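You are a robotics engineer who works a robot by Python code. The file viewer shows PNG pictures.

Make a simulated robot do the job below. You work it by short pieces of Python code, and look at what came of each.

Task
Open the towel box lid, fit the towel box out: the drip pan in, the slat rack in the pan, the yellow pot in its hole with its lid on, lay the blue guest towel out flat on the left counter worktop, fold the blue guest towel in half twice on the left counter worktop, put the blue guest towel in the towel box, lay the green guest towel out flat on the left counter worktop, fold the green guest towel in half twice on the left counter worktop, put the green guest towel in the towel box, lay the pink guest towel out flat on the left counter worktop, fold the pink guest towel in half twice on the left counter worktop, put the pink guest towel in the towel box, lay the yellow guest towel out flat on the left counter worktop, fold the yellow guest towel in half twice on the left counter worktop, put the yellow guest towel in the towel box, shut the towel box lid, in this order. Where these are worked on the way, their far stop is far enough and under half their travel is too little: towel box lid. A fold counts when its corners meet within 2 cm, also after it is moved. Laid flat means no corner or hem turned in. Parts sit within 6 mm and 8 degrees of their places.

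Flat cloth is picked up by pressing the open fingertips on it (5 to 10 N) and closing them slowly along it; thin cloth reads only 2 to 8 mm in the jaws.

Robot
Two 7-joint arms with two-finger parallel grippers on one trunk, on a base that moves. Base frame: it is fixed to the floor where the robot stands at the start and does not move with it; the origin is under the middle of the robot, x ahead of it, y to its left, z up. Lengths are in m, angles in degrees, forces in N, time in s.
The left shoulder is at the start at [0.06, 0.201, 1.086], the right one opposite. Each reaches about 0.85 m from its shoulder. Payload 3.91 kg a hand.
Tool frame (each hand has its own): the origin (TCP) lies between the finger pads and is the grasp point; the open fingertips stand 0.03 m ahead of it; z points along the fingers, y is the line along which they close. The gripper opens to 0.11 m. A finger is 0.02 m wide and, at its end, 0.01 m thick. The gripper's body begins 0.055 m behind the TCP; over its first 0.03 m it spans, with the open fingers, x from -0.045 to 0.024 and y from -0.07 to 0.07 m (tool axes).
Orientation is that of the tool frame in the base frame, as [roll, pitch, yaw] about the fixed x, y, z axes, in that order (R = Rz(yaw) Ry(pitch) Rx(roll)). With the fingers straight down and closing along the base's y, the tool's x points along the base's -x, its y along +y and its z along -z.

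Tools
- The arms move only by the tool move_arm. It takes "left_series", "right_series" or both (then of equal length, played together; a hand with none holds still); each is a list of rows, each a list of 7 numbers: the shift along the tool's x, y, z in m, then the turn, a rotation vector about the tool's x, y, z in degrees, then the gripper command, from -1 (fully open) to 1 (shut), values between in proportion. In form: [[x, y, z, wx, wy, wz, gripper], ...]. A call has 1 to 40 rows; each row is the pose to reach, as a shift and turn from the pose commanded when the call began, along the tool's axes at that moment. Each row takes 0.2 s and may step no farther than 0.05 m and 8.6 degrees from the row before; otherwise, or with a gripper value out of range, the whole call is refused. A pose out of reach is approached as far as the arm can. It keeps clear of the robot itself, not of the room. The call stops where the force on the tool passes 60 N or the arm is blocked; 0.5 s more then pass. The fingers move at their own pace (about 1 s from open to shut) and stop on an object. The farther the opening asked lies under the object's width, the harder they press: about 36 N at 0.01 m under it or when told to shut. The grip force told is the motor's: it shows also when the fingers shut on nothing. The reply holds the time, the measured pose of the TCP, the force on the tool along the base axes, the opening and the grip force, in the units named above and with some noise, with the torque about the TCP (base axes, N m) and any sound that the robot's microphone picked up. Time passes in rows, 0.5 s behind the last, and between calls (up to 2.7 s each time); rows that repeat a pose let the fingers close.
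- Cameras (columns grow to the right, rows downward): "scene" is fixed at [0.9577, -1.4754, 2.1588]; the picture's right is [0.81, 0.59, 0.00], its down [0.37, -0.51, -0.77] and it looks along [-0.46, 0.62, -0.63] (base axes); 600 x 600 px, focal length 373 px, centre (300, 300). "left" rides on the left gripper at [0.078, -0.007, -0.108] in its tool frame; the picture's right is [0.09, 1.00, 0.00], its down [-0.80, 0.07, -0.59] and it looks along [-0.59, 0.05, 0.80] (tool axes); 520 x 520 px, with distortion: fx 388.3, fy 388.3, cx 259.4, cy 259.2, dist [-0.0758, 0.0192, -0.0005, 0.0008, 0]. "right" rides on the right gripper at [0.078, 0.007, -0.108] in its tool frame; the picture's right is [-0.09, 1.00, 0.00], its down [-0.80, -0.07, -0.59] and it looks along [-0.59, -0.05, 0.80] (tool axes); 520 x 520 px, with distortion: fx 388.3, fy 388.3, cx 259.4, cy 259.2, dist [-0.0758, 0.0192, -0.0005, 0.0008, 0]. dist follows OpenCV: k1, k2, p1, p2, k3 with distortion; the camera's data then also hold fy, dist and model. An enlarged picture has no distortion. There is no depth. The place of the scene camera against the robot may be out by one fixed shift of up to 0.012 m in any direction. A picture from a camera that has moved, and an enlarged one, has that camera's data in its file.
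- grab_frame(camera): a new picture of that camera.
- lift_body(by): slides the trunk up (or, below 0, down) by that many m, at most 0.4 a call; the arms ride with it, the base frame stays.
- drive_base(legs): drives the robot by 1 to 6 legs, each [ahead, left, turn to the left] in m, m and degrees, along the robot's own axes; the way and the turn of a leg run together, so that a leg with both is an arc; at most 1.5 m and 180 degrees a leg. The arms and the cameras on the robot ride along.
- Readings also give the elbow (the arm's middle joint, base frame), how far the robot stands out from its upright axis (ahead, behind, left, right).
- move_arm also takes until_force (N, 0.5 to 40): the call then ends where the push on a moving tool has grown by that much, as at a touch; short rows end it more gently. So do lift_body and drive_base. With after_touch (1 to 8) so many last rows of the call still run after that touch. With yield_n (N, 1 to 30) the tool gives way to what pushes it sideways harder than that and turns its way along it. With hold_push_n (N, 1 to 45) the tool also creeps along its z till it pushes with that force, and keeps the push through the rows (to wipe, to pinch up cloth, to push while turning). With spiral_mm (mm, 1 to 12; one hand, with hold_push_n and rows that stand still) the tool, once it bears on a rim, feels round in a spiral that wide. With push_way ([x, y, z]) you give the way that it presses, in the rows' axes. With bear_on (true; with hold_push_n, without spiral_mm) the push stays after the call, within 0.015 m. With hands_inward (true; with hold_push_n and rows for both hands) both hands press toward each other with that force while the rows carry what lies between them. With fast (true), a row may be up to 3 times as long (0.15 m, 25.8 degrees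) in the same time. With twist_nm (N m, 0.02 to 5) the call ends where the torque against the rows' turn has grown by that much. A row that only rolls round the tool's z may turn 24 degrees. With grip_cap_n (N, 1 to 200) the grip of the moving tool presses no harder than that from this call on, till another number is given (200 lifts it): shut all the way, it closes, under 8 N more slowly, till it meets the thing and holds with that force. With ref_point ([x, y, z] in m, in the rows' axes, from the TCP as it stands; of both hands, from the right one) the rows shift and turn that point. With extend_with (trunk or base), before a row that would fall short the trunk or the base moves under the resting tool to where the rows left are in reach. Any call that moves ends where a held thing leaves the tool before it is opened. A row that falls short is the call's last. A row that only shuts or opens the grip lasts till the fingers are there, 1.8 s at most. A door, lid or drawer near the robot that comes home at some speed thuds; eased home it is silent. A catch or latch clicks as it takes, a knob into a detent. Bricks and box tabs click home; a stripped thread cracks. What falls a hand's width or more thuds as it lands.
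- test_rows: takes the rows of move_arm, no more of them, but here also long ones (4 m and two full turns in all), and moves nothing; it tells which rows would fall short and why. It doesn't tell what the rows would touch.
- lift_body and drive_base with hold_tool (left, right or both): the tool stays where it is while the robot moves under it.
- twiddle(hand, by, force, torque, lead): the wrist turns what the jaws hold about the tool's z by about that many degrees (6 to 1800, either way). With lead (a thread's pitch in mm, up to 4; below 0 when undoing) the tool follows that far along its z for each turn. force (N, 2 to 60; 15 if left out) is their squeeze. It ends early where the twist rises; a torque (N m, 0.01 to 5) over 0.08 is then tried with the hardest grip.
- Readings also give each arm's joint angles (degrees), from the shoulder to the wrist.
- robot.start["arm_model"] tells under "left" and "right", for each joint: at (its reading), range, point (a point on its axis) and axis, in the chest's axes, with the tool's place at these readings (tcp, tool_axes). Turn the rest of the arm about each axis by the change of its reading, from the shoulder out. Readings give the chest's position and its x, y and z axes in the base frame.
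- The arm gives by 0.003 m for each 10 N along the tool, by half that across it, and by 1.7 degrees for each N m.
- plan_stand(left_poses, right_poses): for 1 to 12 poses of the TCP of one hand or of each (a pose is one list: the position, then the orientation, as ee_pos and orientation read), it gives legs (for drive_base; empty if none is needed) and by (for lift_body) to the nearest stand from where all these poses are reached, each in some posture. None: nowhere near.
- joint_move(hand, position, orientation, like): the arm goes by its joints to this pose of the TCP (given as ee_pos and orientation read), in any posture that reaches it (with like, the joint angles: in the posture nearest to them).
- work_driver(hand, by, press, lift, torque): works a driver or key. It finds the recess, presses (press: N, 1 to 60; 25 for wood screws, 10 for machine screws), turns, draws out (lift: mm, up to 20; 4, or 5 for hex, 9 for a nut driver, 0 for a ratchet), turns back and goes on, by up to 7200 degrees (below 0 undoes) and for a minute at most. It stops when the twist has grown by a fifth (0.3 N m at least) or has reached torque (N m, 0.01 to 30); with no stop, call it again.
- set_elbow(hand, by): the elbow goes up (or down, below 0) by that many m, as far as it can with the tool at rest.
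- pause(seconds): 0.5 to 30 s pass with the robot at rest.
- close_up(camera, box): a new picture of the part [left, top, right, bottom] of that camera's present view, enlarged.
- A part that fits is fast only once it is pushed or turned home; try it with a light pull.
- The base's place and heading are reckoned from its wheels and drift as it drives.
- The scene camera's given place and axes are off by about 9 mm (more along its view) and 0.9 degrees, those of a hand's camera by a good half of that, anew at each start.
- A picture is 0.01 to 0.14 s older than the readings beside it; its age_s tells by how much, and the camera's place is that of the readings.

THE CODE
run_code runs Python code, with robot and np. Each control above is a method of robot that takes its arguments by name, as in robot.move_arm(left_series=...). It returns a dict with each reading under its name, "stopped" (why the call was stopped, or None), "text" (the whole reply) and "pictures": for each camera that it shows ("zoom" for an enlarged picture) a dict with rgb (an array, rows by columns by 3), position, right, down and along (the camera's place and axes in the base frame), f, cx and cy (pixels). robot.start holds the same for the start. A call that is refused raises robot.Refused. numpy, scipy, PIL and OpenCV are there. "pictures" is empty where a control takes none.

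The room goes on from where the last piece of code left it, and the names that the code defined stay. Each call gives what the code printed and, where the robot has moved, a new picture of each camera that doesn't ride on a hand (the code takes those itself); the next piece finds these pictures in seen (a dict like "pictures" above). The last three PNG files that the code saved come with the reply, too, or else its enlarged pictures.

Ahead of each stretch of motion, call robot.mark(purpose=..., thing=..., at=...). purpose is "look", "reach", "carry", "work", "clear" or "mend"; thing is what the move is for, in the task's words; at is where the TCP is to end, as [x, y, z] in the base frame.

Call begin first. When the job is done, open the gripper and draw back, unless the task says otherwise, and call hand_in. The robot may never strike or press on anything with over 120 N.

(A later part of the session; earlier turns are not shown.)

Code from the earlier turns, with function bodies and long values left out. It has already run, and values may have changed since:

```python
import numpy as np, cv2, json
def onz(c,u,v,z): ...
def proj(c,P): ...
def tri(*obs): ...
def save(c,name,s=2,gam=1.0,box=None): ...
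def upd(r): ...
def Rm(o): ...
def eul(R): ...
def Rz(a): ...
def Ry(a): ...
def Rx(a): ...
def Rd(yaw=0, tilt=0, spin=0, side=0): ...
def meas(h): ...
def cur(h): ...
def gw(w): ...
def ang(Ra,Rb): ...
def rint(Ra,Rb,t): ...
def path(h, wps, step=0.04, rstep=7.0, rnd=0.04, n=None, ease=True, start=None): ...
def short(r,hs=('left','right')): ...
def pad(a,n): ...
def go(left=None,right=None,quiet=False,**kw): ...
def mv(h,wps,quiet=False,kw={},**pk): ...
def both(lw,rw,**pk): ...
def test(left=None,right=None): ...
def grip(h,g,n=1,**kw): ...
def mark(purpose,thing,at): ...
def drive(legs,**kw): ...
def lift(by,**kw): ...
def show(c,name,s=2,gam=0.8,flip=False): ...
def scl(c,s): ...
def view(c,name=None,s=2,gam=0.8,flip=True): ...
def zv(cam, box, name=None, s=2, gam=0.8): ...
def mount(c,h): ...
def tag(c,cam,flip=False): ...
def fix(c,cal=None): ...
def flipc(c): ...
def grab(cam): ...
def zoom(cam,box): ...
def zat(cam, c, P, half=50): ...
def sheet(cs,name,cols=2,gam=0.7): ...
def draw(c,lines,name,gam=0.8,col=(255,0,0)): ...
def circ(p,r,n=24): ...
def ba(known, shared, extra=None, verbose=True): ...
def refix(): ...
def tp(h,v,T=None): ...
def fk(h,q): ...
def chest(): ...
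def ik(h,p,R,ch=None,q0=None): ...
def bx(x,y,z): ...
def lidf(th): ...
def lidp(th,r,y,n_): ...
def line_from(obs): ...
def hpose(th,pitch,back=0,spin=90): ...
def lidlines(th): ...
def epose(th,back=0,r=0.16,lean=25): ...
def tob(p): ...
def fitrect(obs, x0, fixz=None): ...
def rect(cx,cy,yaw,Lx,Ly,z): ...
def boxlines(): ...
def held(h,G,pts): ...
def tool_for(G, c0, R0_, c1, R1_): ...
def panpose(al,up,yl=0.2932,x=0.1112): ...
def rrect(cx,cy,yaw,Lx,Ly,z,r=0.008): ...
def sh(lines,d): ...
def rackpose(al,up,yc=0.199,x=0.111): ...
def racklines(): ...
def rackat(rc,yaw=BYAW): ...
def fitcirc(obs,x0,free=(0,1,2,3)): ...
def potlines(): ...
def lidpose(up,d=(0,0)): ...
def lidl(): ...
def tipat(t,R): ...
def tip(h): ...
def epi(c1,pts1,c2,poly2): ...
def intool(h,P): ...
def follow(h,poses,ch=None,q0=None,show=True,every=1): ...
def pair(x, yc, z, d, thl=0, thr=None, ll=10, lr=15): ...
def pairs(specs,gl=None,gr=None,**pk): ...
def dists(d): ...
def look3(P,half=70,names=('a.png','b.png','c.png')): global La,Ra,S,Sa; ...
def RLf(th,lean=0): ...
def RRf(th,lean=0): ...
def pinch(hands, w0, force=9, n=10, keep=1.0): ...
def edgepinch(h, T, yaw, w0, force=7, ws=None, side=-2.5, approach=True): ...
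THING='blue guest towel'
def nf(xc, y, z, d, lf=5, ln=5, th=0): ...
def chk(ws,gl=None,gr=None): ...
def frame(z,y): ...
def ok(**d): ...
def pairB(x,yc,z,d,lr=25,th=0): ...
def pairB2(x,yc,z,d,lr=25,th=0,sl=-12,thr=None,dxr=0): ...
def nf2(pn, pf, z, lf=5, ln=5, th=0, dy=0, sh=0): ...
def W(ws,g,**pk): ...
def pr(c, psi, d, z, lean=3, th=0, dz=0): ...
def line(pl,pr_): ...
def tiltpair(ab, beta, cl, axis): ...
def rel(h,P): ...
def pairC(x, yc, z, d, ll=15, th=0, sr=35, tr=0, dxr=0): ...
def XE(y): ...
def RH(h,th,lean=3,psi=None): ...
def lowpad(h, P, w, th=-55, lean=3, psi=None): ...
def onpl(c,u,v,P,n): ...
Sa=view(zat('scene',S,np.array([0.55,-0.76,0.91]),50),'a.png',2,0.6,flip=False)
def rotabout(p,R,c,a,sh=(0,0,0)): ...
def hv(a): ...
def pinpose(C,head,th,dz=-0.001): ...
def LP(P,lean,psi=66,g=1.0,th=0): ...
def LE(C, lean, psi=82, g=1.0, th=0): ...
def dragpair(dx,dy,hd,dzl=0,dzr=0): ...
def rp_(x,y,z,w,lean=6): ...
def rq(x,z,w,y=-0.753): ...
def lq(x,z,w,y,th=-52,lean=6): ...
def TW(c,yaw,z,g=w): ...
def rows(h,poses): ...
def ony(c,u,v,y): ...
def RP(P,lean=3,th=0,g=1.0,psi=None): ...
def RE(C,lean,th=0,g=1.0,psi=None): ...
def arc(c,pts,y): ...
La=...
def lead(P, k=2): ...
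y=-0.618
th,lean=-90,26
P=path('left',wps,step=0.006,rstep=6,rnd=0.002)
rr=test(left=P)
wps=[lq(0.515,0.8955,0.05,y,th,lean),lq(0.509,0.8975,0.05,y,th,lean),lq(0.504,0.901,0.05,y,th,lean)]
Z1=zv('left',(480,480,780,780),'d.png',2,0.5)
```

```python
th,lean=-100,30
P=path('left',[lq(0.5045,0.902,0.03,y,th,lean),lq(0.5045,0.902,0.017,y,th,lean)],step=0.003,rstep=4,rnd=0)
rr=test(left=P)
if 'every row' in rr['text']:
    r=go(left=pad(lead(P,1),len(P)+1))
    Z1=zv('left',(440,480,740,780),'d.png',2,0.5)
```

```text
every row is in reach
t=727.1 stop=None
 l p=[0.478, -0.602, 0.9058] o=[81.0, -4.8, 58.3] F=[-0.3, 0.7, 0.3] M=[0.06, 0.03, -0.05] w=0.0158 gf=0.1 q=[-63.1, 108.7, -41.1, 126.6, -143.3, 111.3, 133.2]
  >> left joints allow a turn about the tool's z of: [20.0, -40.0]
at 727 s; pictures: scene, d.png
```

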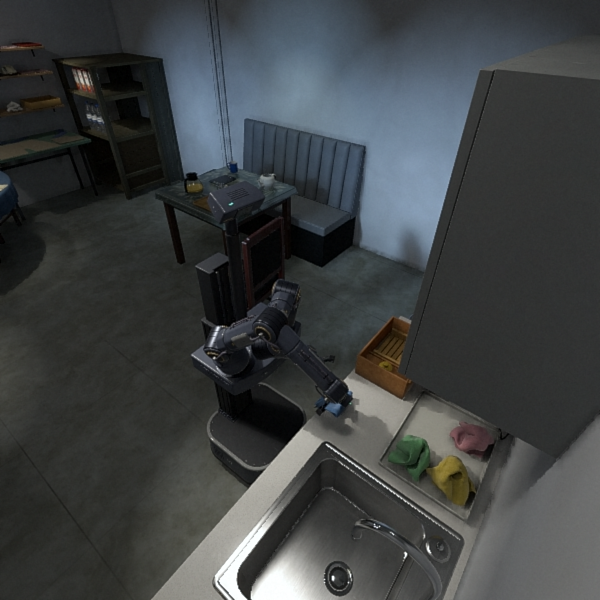

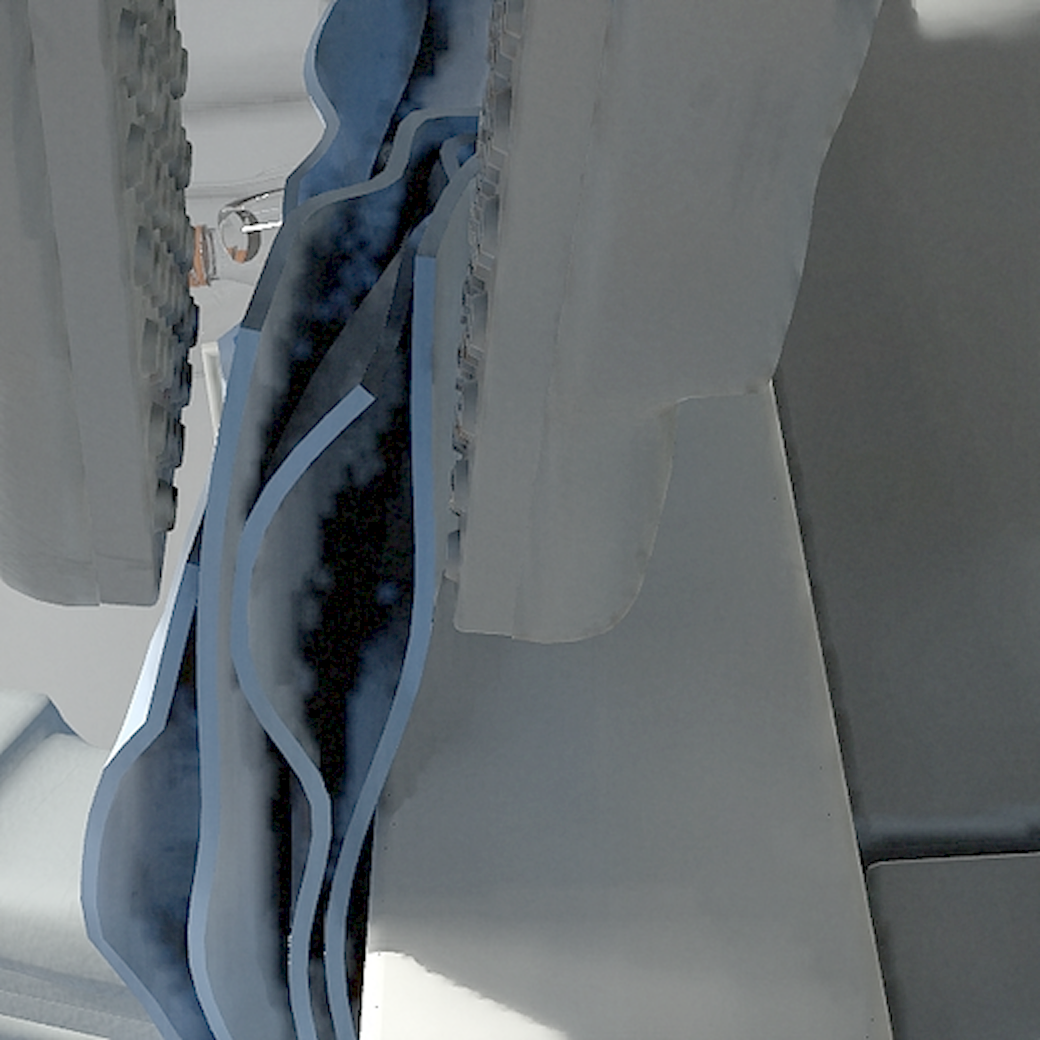

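```python
P=path('left',[lq(0.5045,0.902,0.032,y,th,lean)],step=0.003,rstep=4,rnd=0)
P=pad(lead(P,1),len(P)+1)
P+=path('left',[lq(0.5155,0.9035,0.032,-0.620,-100,24)],step=0.004,rstep=3,start=P[-1])
rr=test(left=P)
if 'every row' in rr['text']:
    r=go(left=P,quiet=True)
    Z0=zv('left',(440,440,740,740),'e.png',2,0.5)
    P=path('left',[lq(0.5155,0.9065,0.018,-0.620,-100,24)],step=0.003,rstep=4,rnd=0)
    r=go(left=pad(lead(P,1),len(P)+1))
    Z1=zv('left',(420,440,720,740),'d.png',2,0.5)
```

```text
every row is in reach
t=730.4 stop=None
 l p=[0.4873, -0.6067, 0.9105] o=[80.9, -4.0, 64.0] F=[-0.3, 0.9, 0.2] M=[0.05, 0.03, -0.07] w=0.0180 gf=0.1 q=[-64.9, 104.6, -38.6, 126.1, -140.3, 105.0, 129.4]
  >> left joints allow a turn about the tool's z of: [0.0, -60.0]
at 730 s; pictures: scene, e.png, d.png
```

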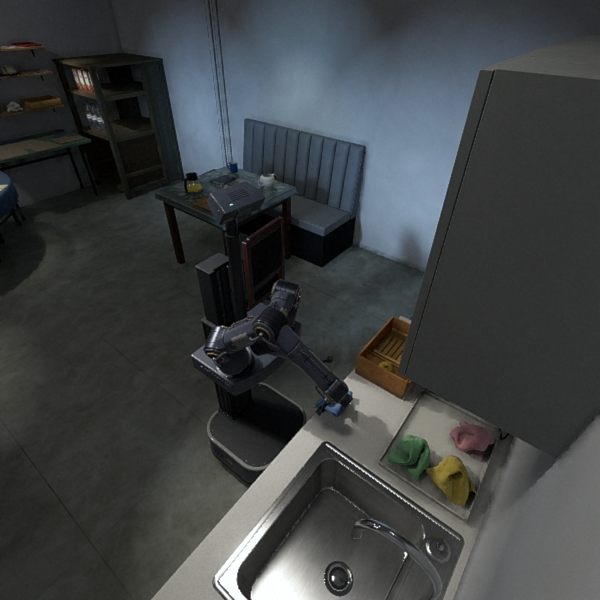

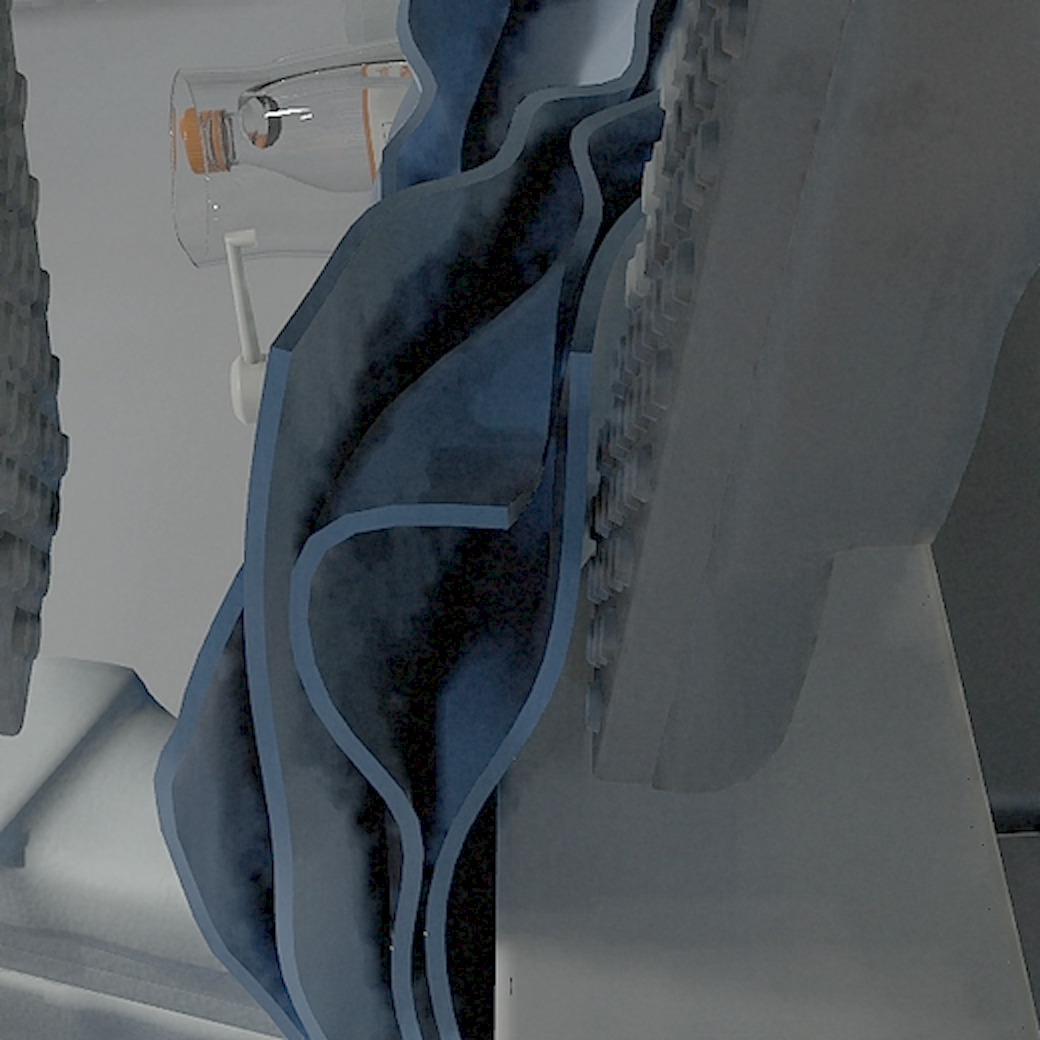

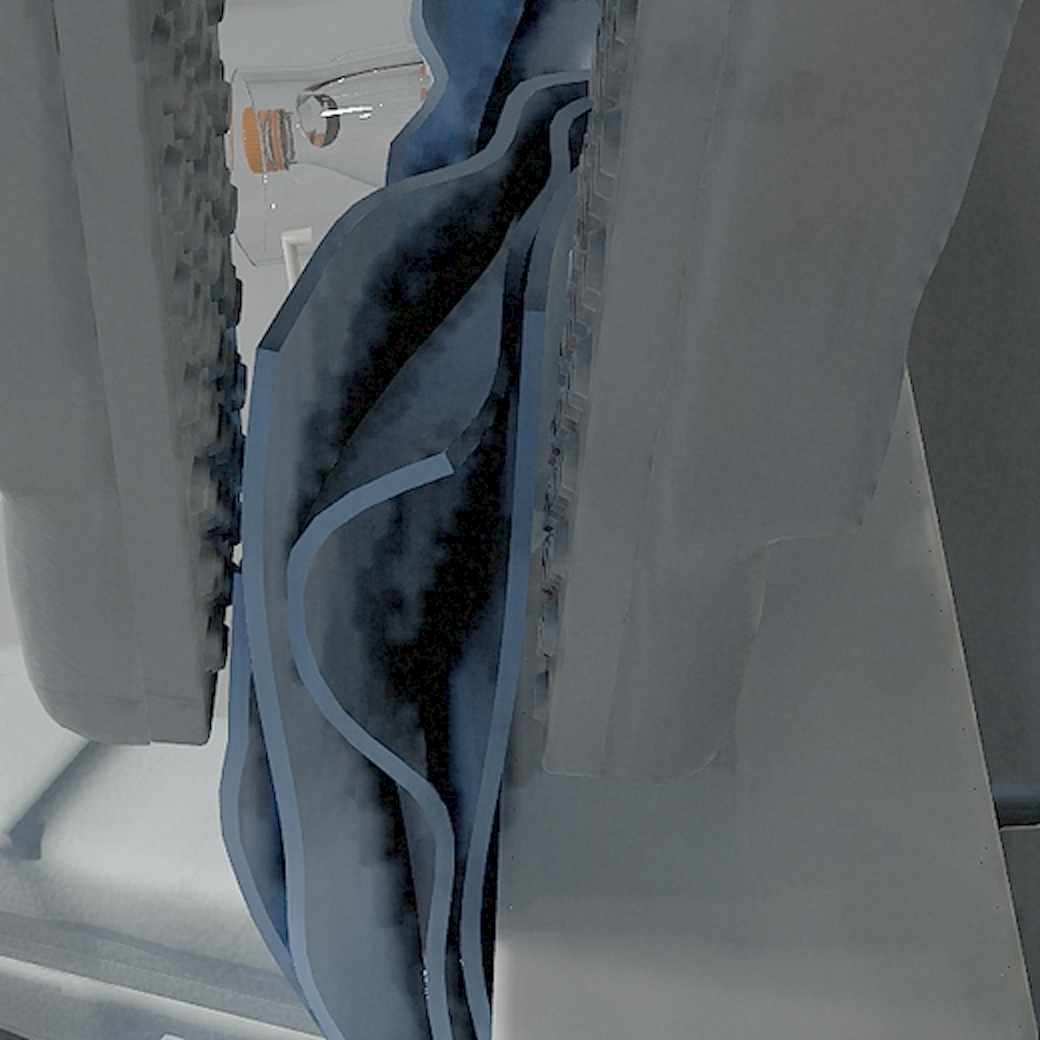

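```python
P=path('left',[lq(0.5155,0.908,0.0115,-0.620,-100,24)],step=0.002,rstep=4,rnd=0)
r=go(left=pad(lead(P,1),len(P)+2))
Z1=zv('left',(420,440,720,740),'d.png',2,0.5)
```

```text
t=731.1 stop=None
 l p=[0.4882, -0.6071, 0.9089] o=[80.9, -4.0, 64.0] F=[-0.8, 0.6, -0.1] M=[0.03, -0.01, -0.03] w=0.0119 gf=0.0 q=[-64.8, 104.8, -38.6, 125.8, -140.3, 104.8, 129.2]
  >> left joints allow a turn about the tool's z of: [0.0, -60.0]
at 731 s; pictures: scene, d.png
```

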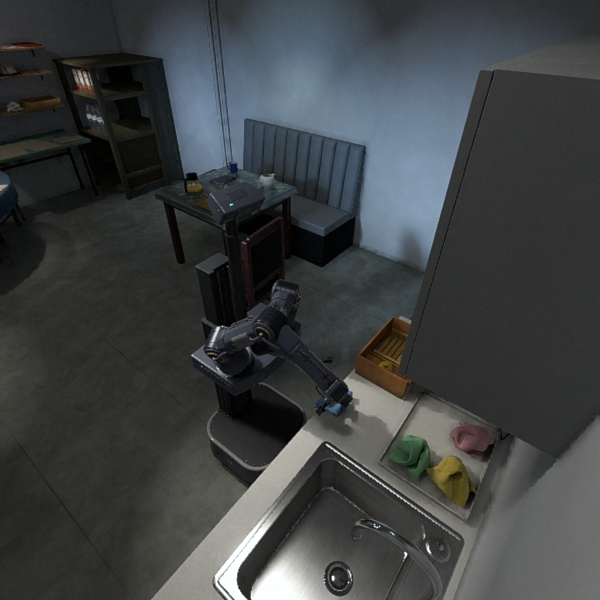

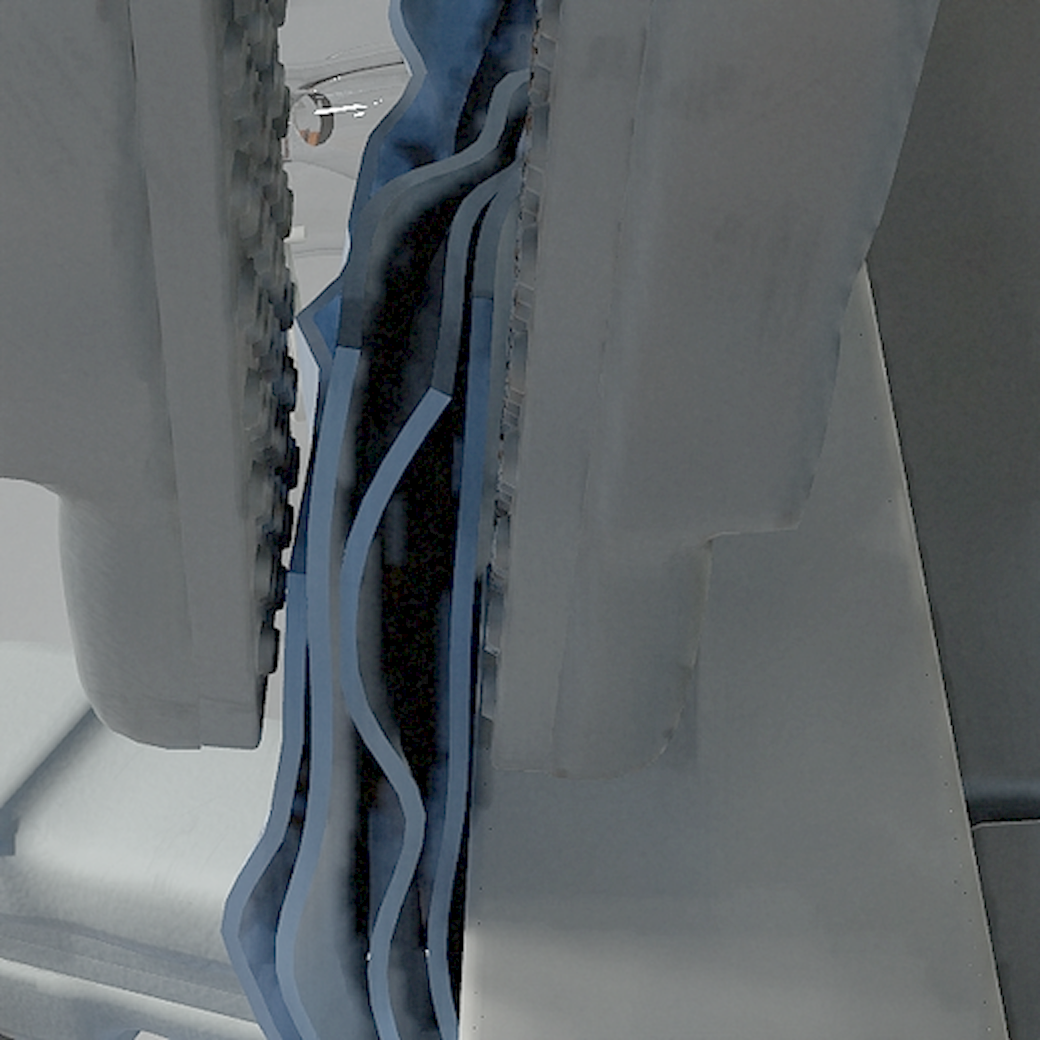

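```python
P=path('left',[lq(0.5155,0.9105,0.0045,-0.620,-96,24)],step=0.003,rstep=4,rnd=0)
P=[(p,R,1.0) for p,R,g in P]
r=go(left=pad(P,len(P)+2))
look3([0.54,-0.66,0.91],70)
Z1=zv('left',(400,440,700,740),'d.png',2,0.5)
Z2=zv('left',(380,660,700,980),'e.png',2,0.5)
save(La,'b.png',1,0.7)
```

```text
t=731.8 stop=None
 l p=[0.4885, -0.6068, 0.9095] o=[84.3, -2.4, 63.9] F=[-0.3, 0.6, 0.1] M=[0.03, 0.02, -0.04] w=0.0047 gf=9.6 q=[-64.1, 101.7, -38.5, 127.7, -144.6, 103.1, 128.9]
  >> left joints allow a turn about the tool's z of: [0.0, -70.0]
at 732 s; pictures: scene, d.png, e.png, b.png
```

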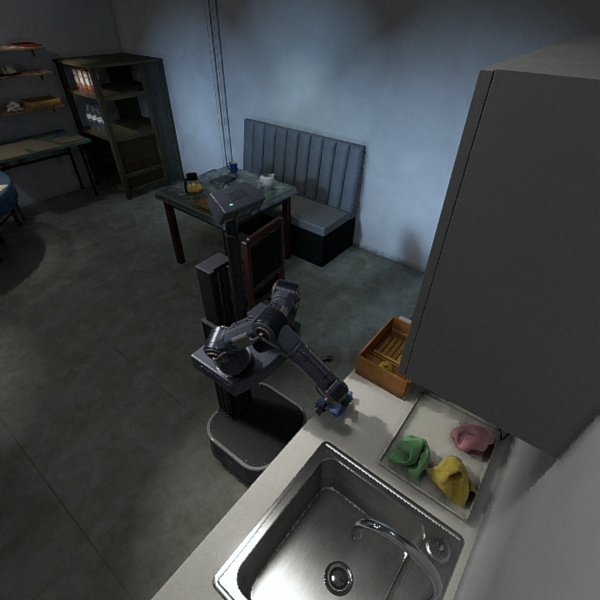

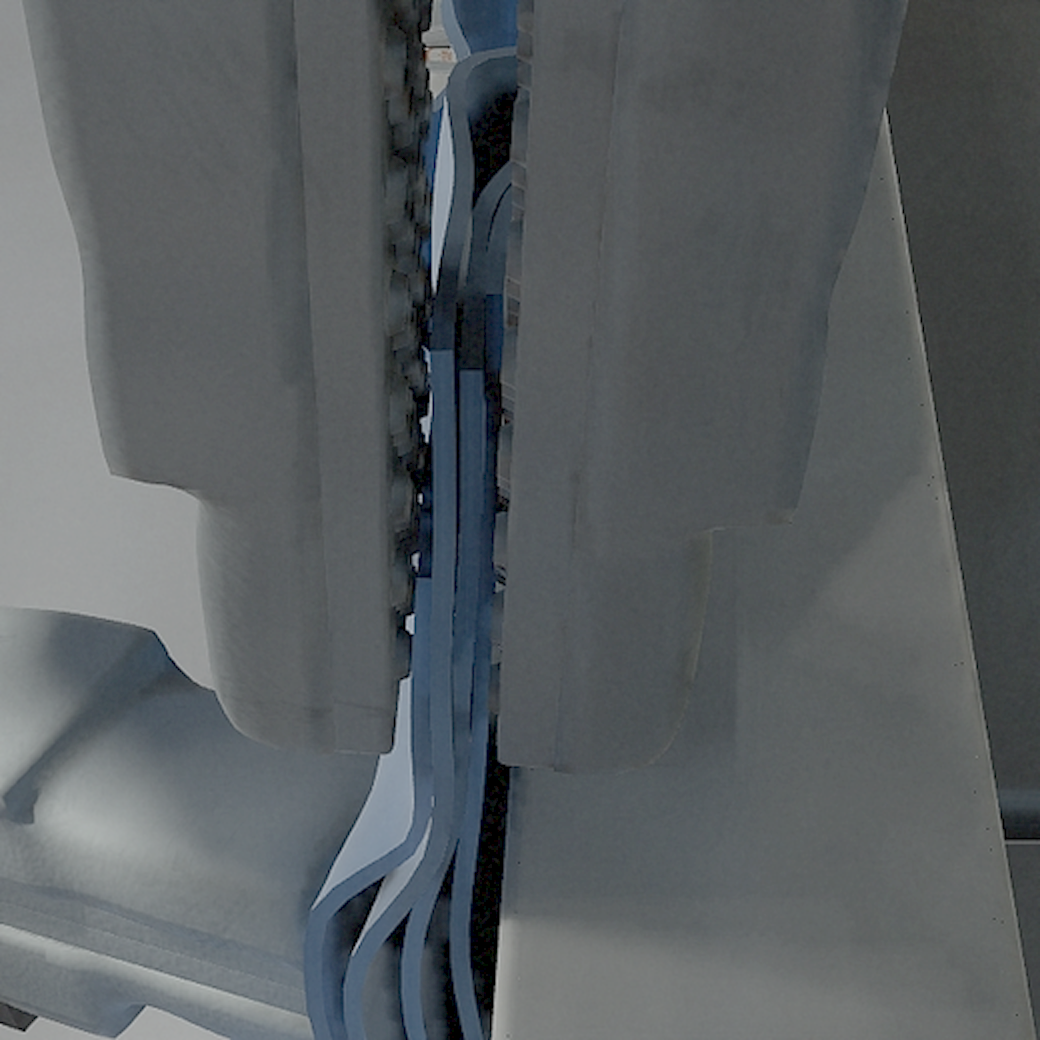

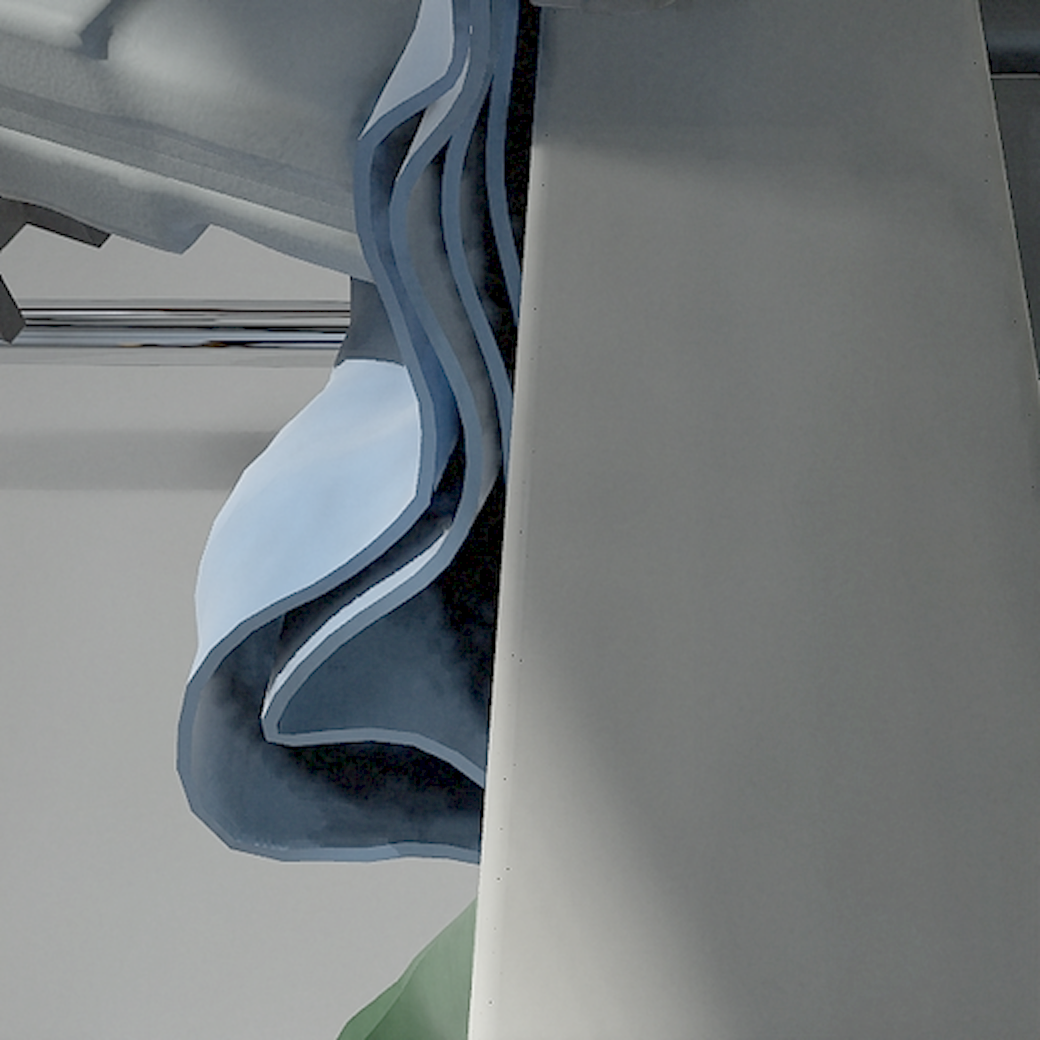

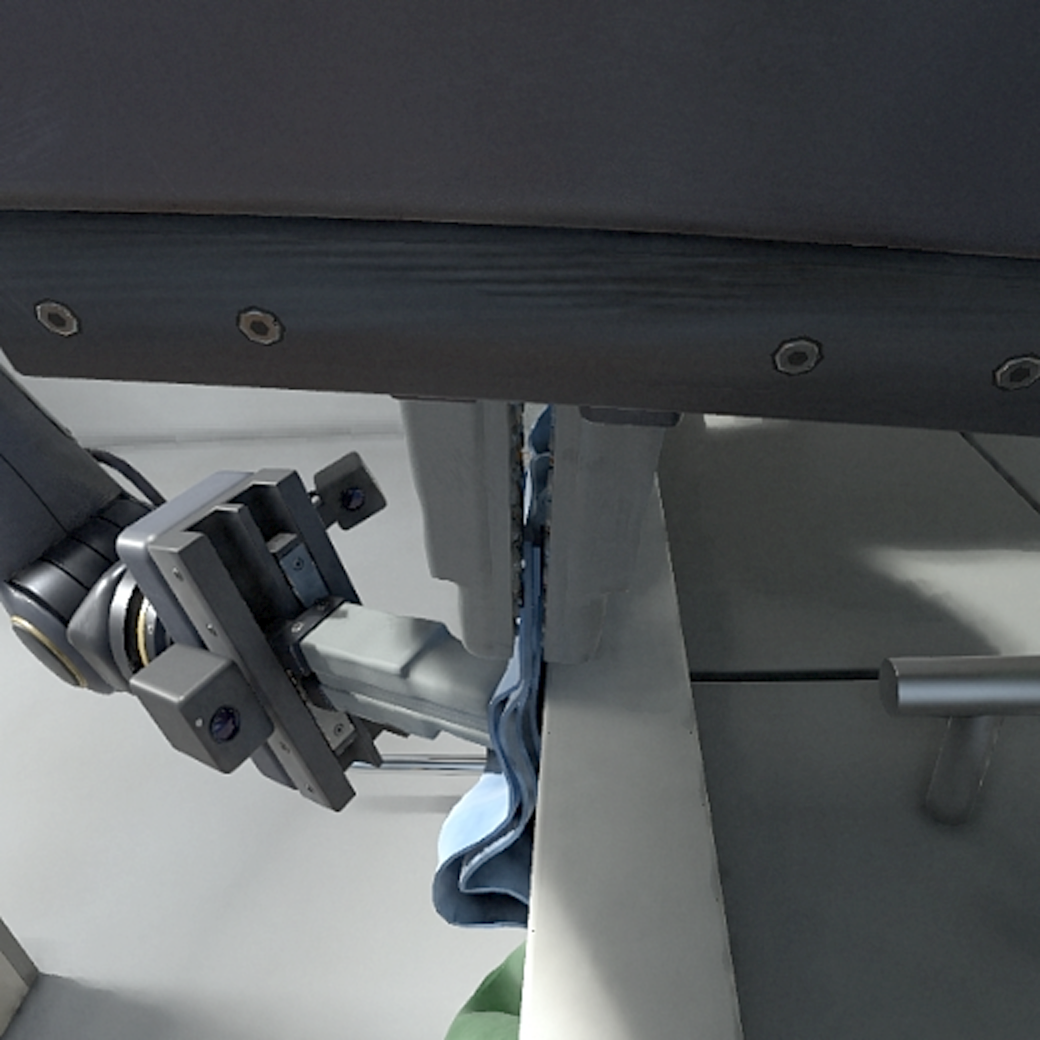

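```python
for yy in(-0.610,-0.614): print(yy,[ony(Z1,u,v,yy)[[0,2]] for u,v in((423,577),(441,349),(472,369),(493,294))])
out=[(462,60),(365,140),(365,230),(410,350),(425,490),(350,570),(240,630),(190,690),(185,770),(235,845),(350,850),(480,855)]
inn=[(470,85),(400,180),(400,260),(465,390),(465,510),(430,575),(330,640),(268,722),(400,738),(485,782)]
for yy in(-0.610,):
    O=np.array([ony(Z2,u,v,yy)[[0,2]] for u,v in out]);I=np.array([ony(Z2,u,v,yy)[[0,2]] for u,v in inn])
    print(O.T,np.linalg.norm(np.diff(O,axis=0),axis=1).sum());print(I.T,np.linalg.norm(np.diff(I,axis=0),axis=1).sum())
print(tip('right'),cur('right'))
save(Sa,'a.png',1,0.6)
```

```text
-0.61 [array([0.505 , 0.9131]), array([0.4909, 0.9112]), array([0.4921, 0.9097]), array([0.4877, 0.9084])]
-0.614 [array([0.5077, 0.9136]), array([0.4931, 0.9117]), array([0.4943, 0.9101]), array([0.4898, 0.9087])]
[[0.522  0.5285 0.5361 0.5468 0.5601 0.5684 0.575  0.5817 0.5909 0.5997 0.5998 0.5998]
 [0.9142 0.9209 0.9216 0.9194 0.9193 0.9254 0.9342 0.9387 0.9402 0.9372 0.9281 0.9179]] 0.10852765795326338
[[0.524  0.5318 0.5387 0.5504 0.562  0.5687 0.5758 0.5851 0.5864 0.5912]
 [0.9138 0.9189 0.9194 0.9159 0.9166 0.9196 0.9275 0.9331 0.9231 0.917 ]] 0.08677327045270466
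[ 0.5566 -0.6418  0.9184] (array([ 0.5625, -0.6569,  0.9432]), array([[-0.1464, -0.9736, -0.175 ],
       [-0.8609,  0.0383,  0.5073],
       [-0.4872,  0.225 , -0.8438]]))
at 732 s; pictures: a.png
```

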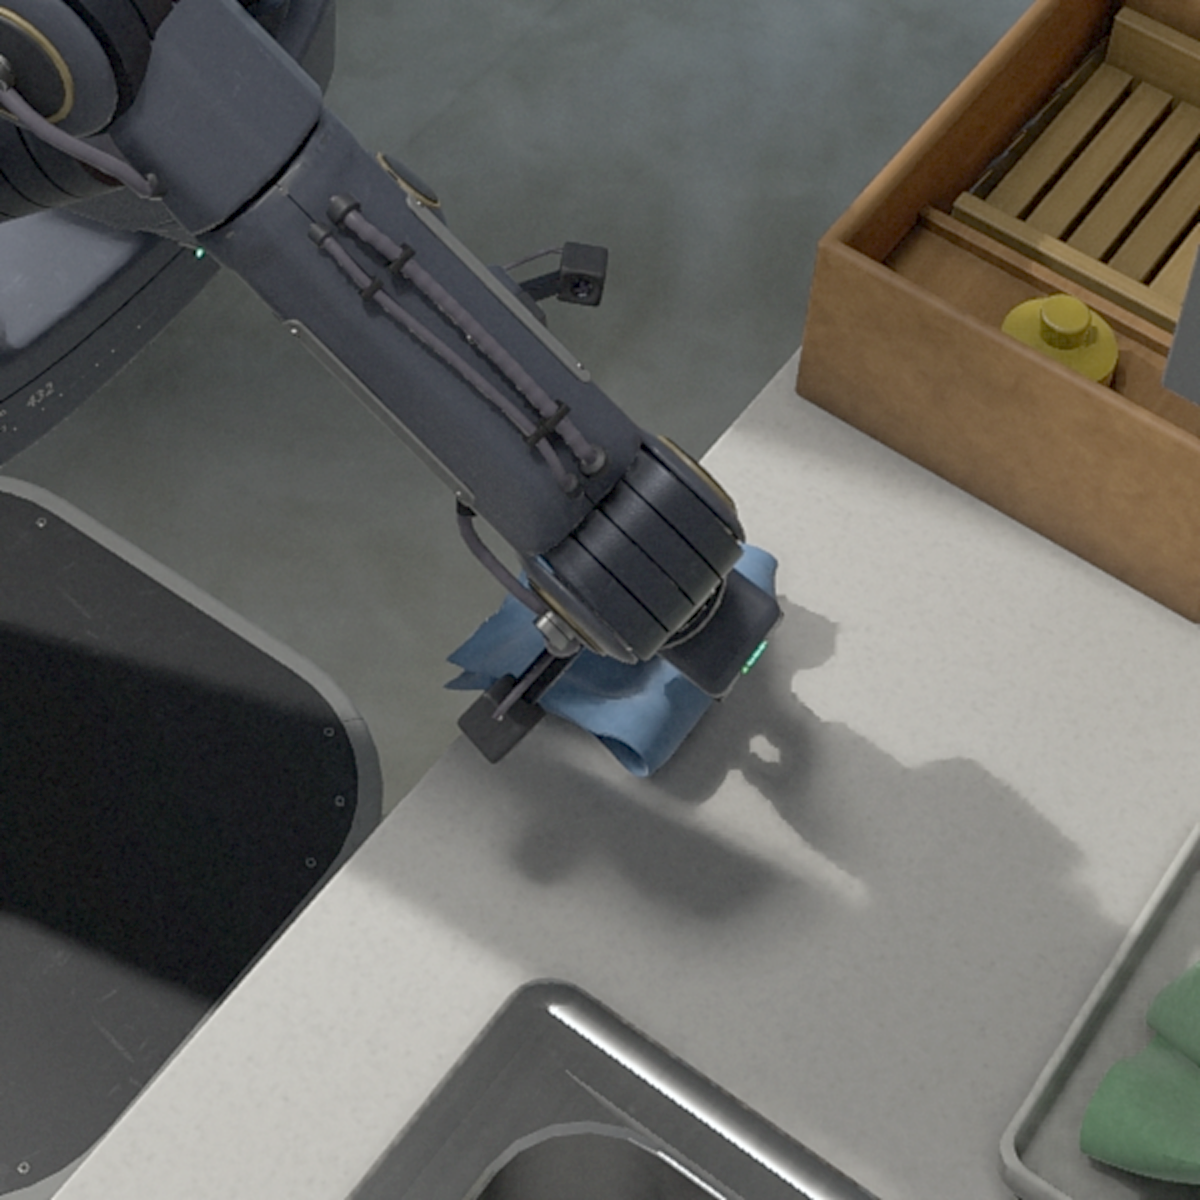

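```python
mark('work',THING,[0.597,-0.637,0.98])
wps=[RE([0.560,-0.650,0.940],26,10),RE([0.580,-0.643,0.956],14,3),RE([0.597,-0.638,0.950],8,0)]
P=path('right',wps,step=0.015,rnd=0.012)
rr=test(right=P)
if 'every row' in rr['text']:
    r=go(right=P)
    look3([0.54,-0.66,0.91],70)
    Z2=zv('left',(340,640,700,1000),'e.png',2,0.5)
```

```text
every row is in reach
t=734.4 stop=None
 r p=[0.597, -0.6324, 0.9809] o=[179.7, 8.0, -92.2] F=[0.4, 0.4, -0.1] M=[-0.06, 0.07, 0.0] w=0.0000 gf=27.9 q=[-25.5, 50.6, -6.4, 74.6, -7.2, 59.7, -64.7]
  >> right joints allow a turn about the tool's z of: [10.0, -130.0]
at 734 s; pictures: scene, b.png, c.png, e.png
```

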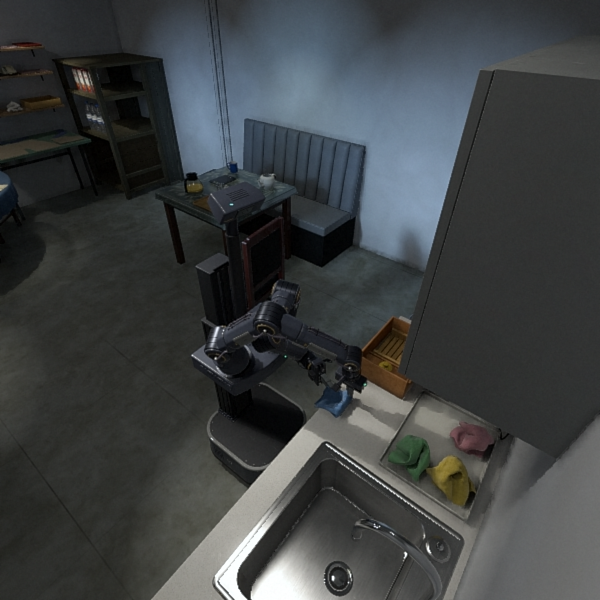

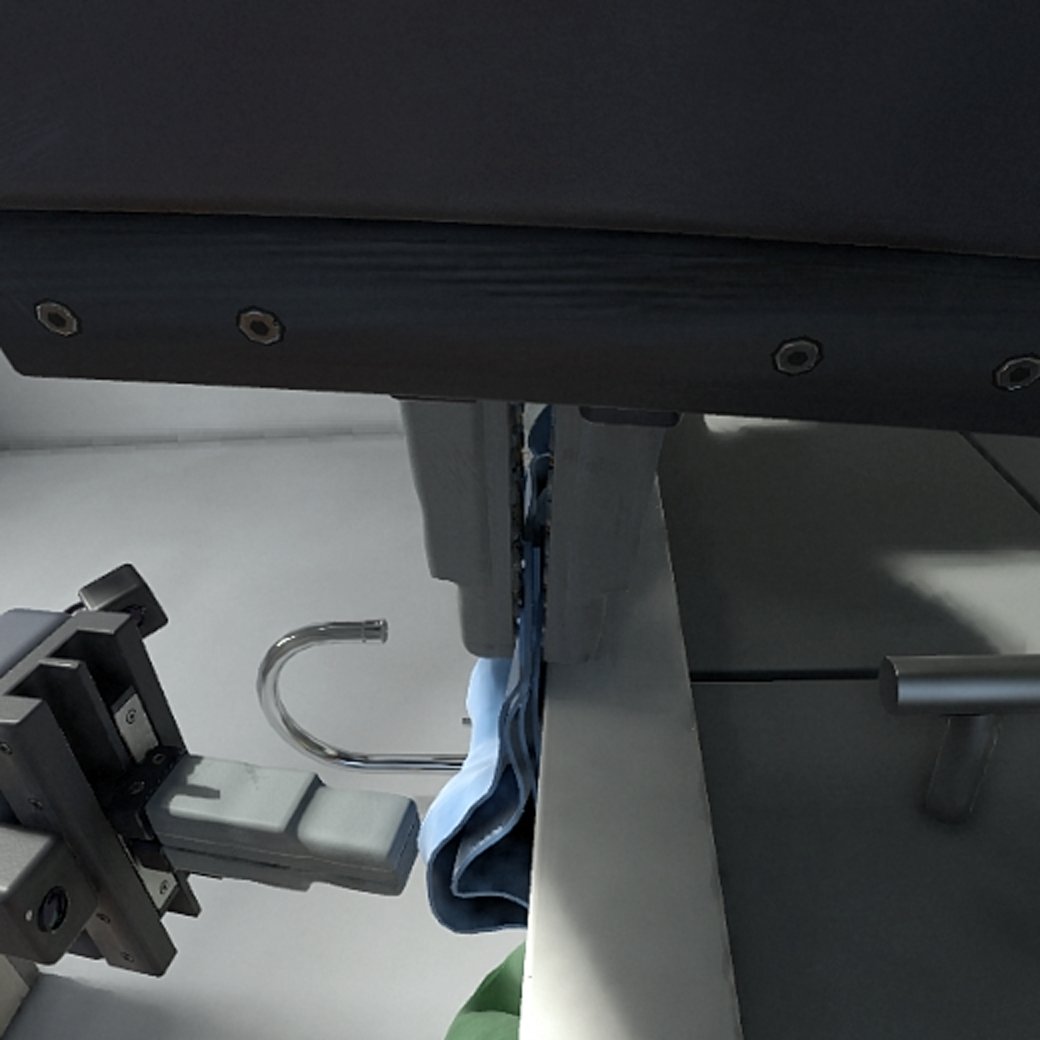

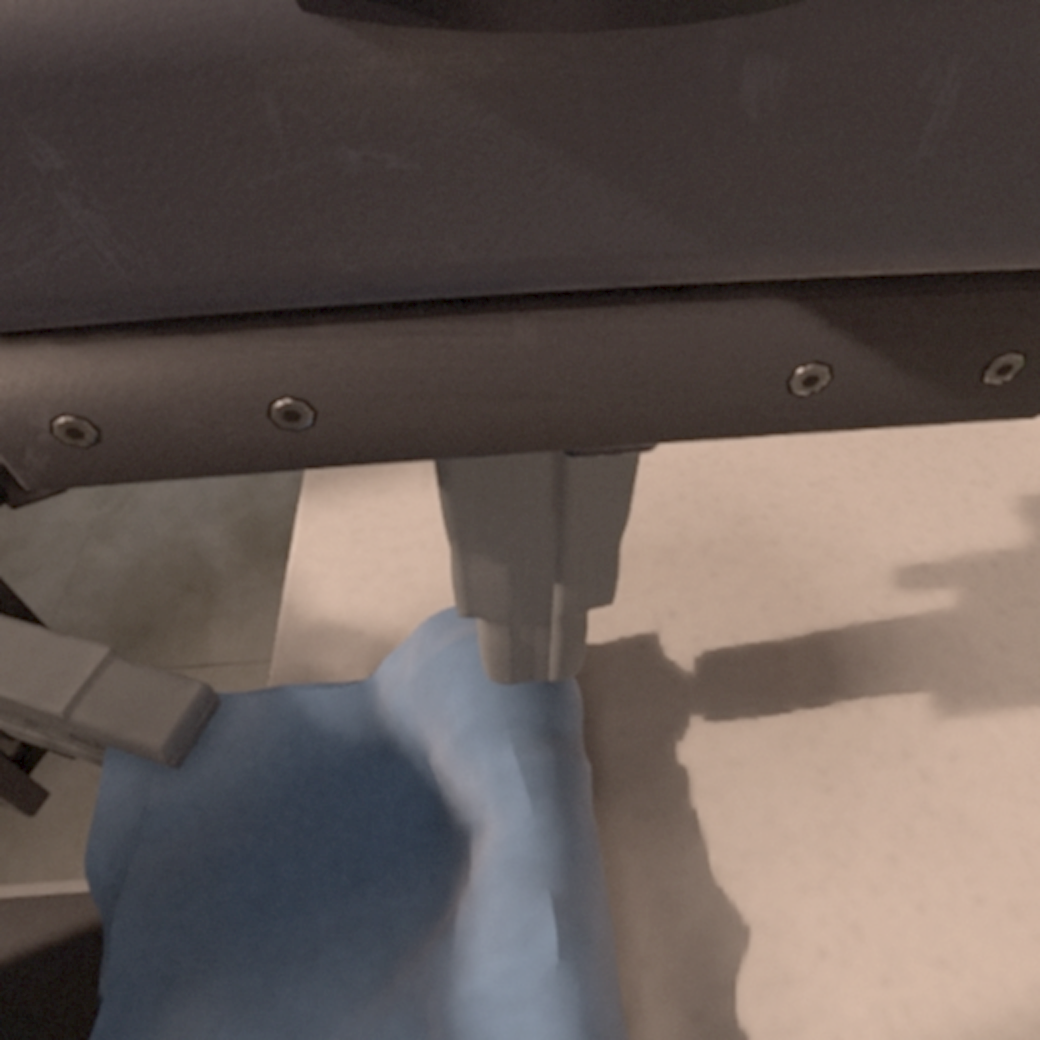

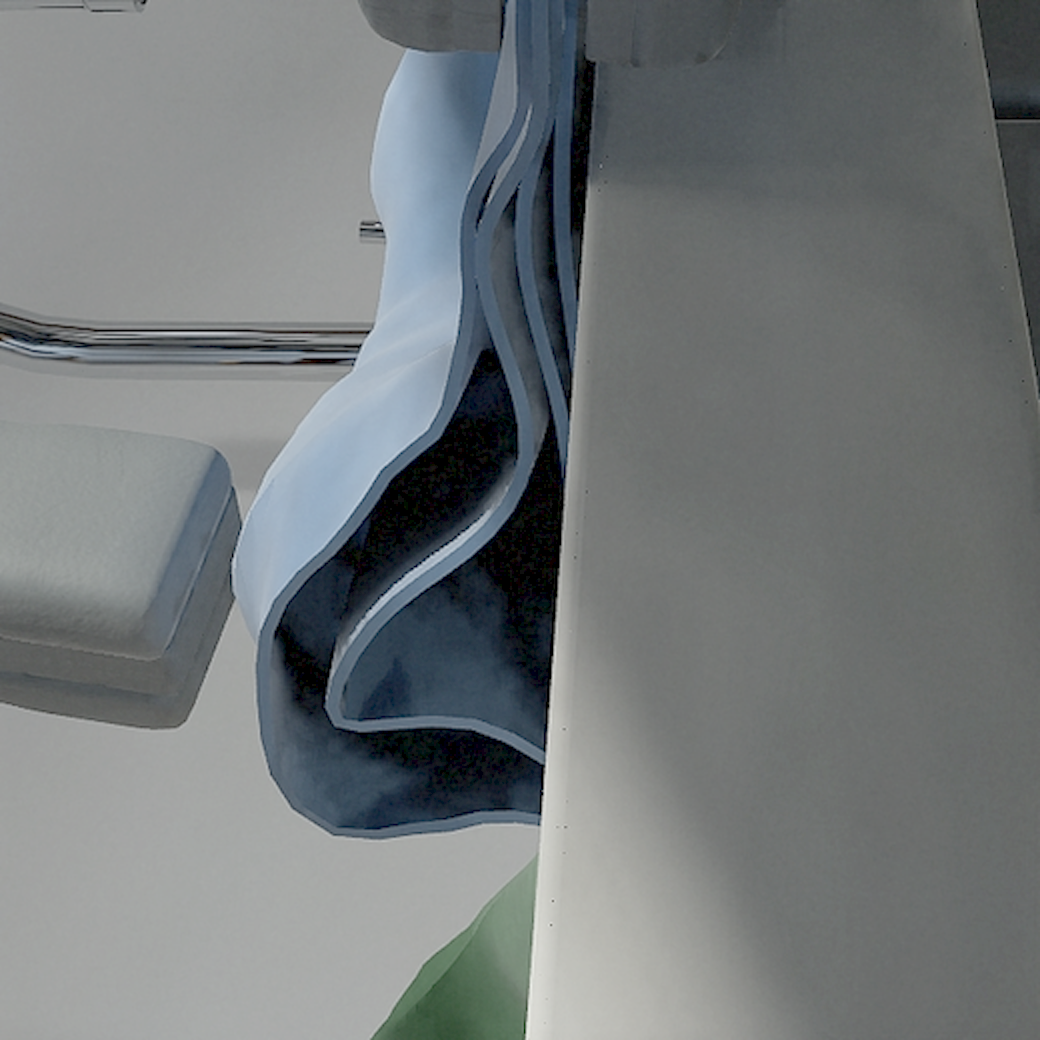

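```python
wps=[RE([0.603,-0.638,0.9425],8,0),RE([0.601,-0.638,0.9385],8,0),RE([0.581,-0.638,0.9365],8,0)]
r=go(right=path('right',wps,step=0.005,rnd=0.003))
look3([0.54,-0.66,0.91],70)
Z2=zv('left',(340,640,700,1000),'e.png',2,0.5)
```

```text
t=736.5 stop=None
 r p=[0.5808, -0.6329, 0.9672] o=[179.8, 8.1, -92.2] F=[0.4, 0.3, -0.1] M=[-0.03, 0.07, -0.01] w=0.0000 gf=28.1 q=[-23.5, 49.3, -2.7, 79.8, -11.0, 56.0, -61.6]
  >> right joints allow a turn about the tool's z of: [50.0, -130.0]
at 737 s; pictures: scene, b.png, c.png, e.png
```

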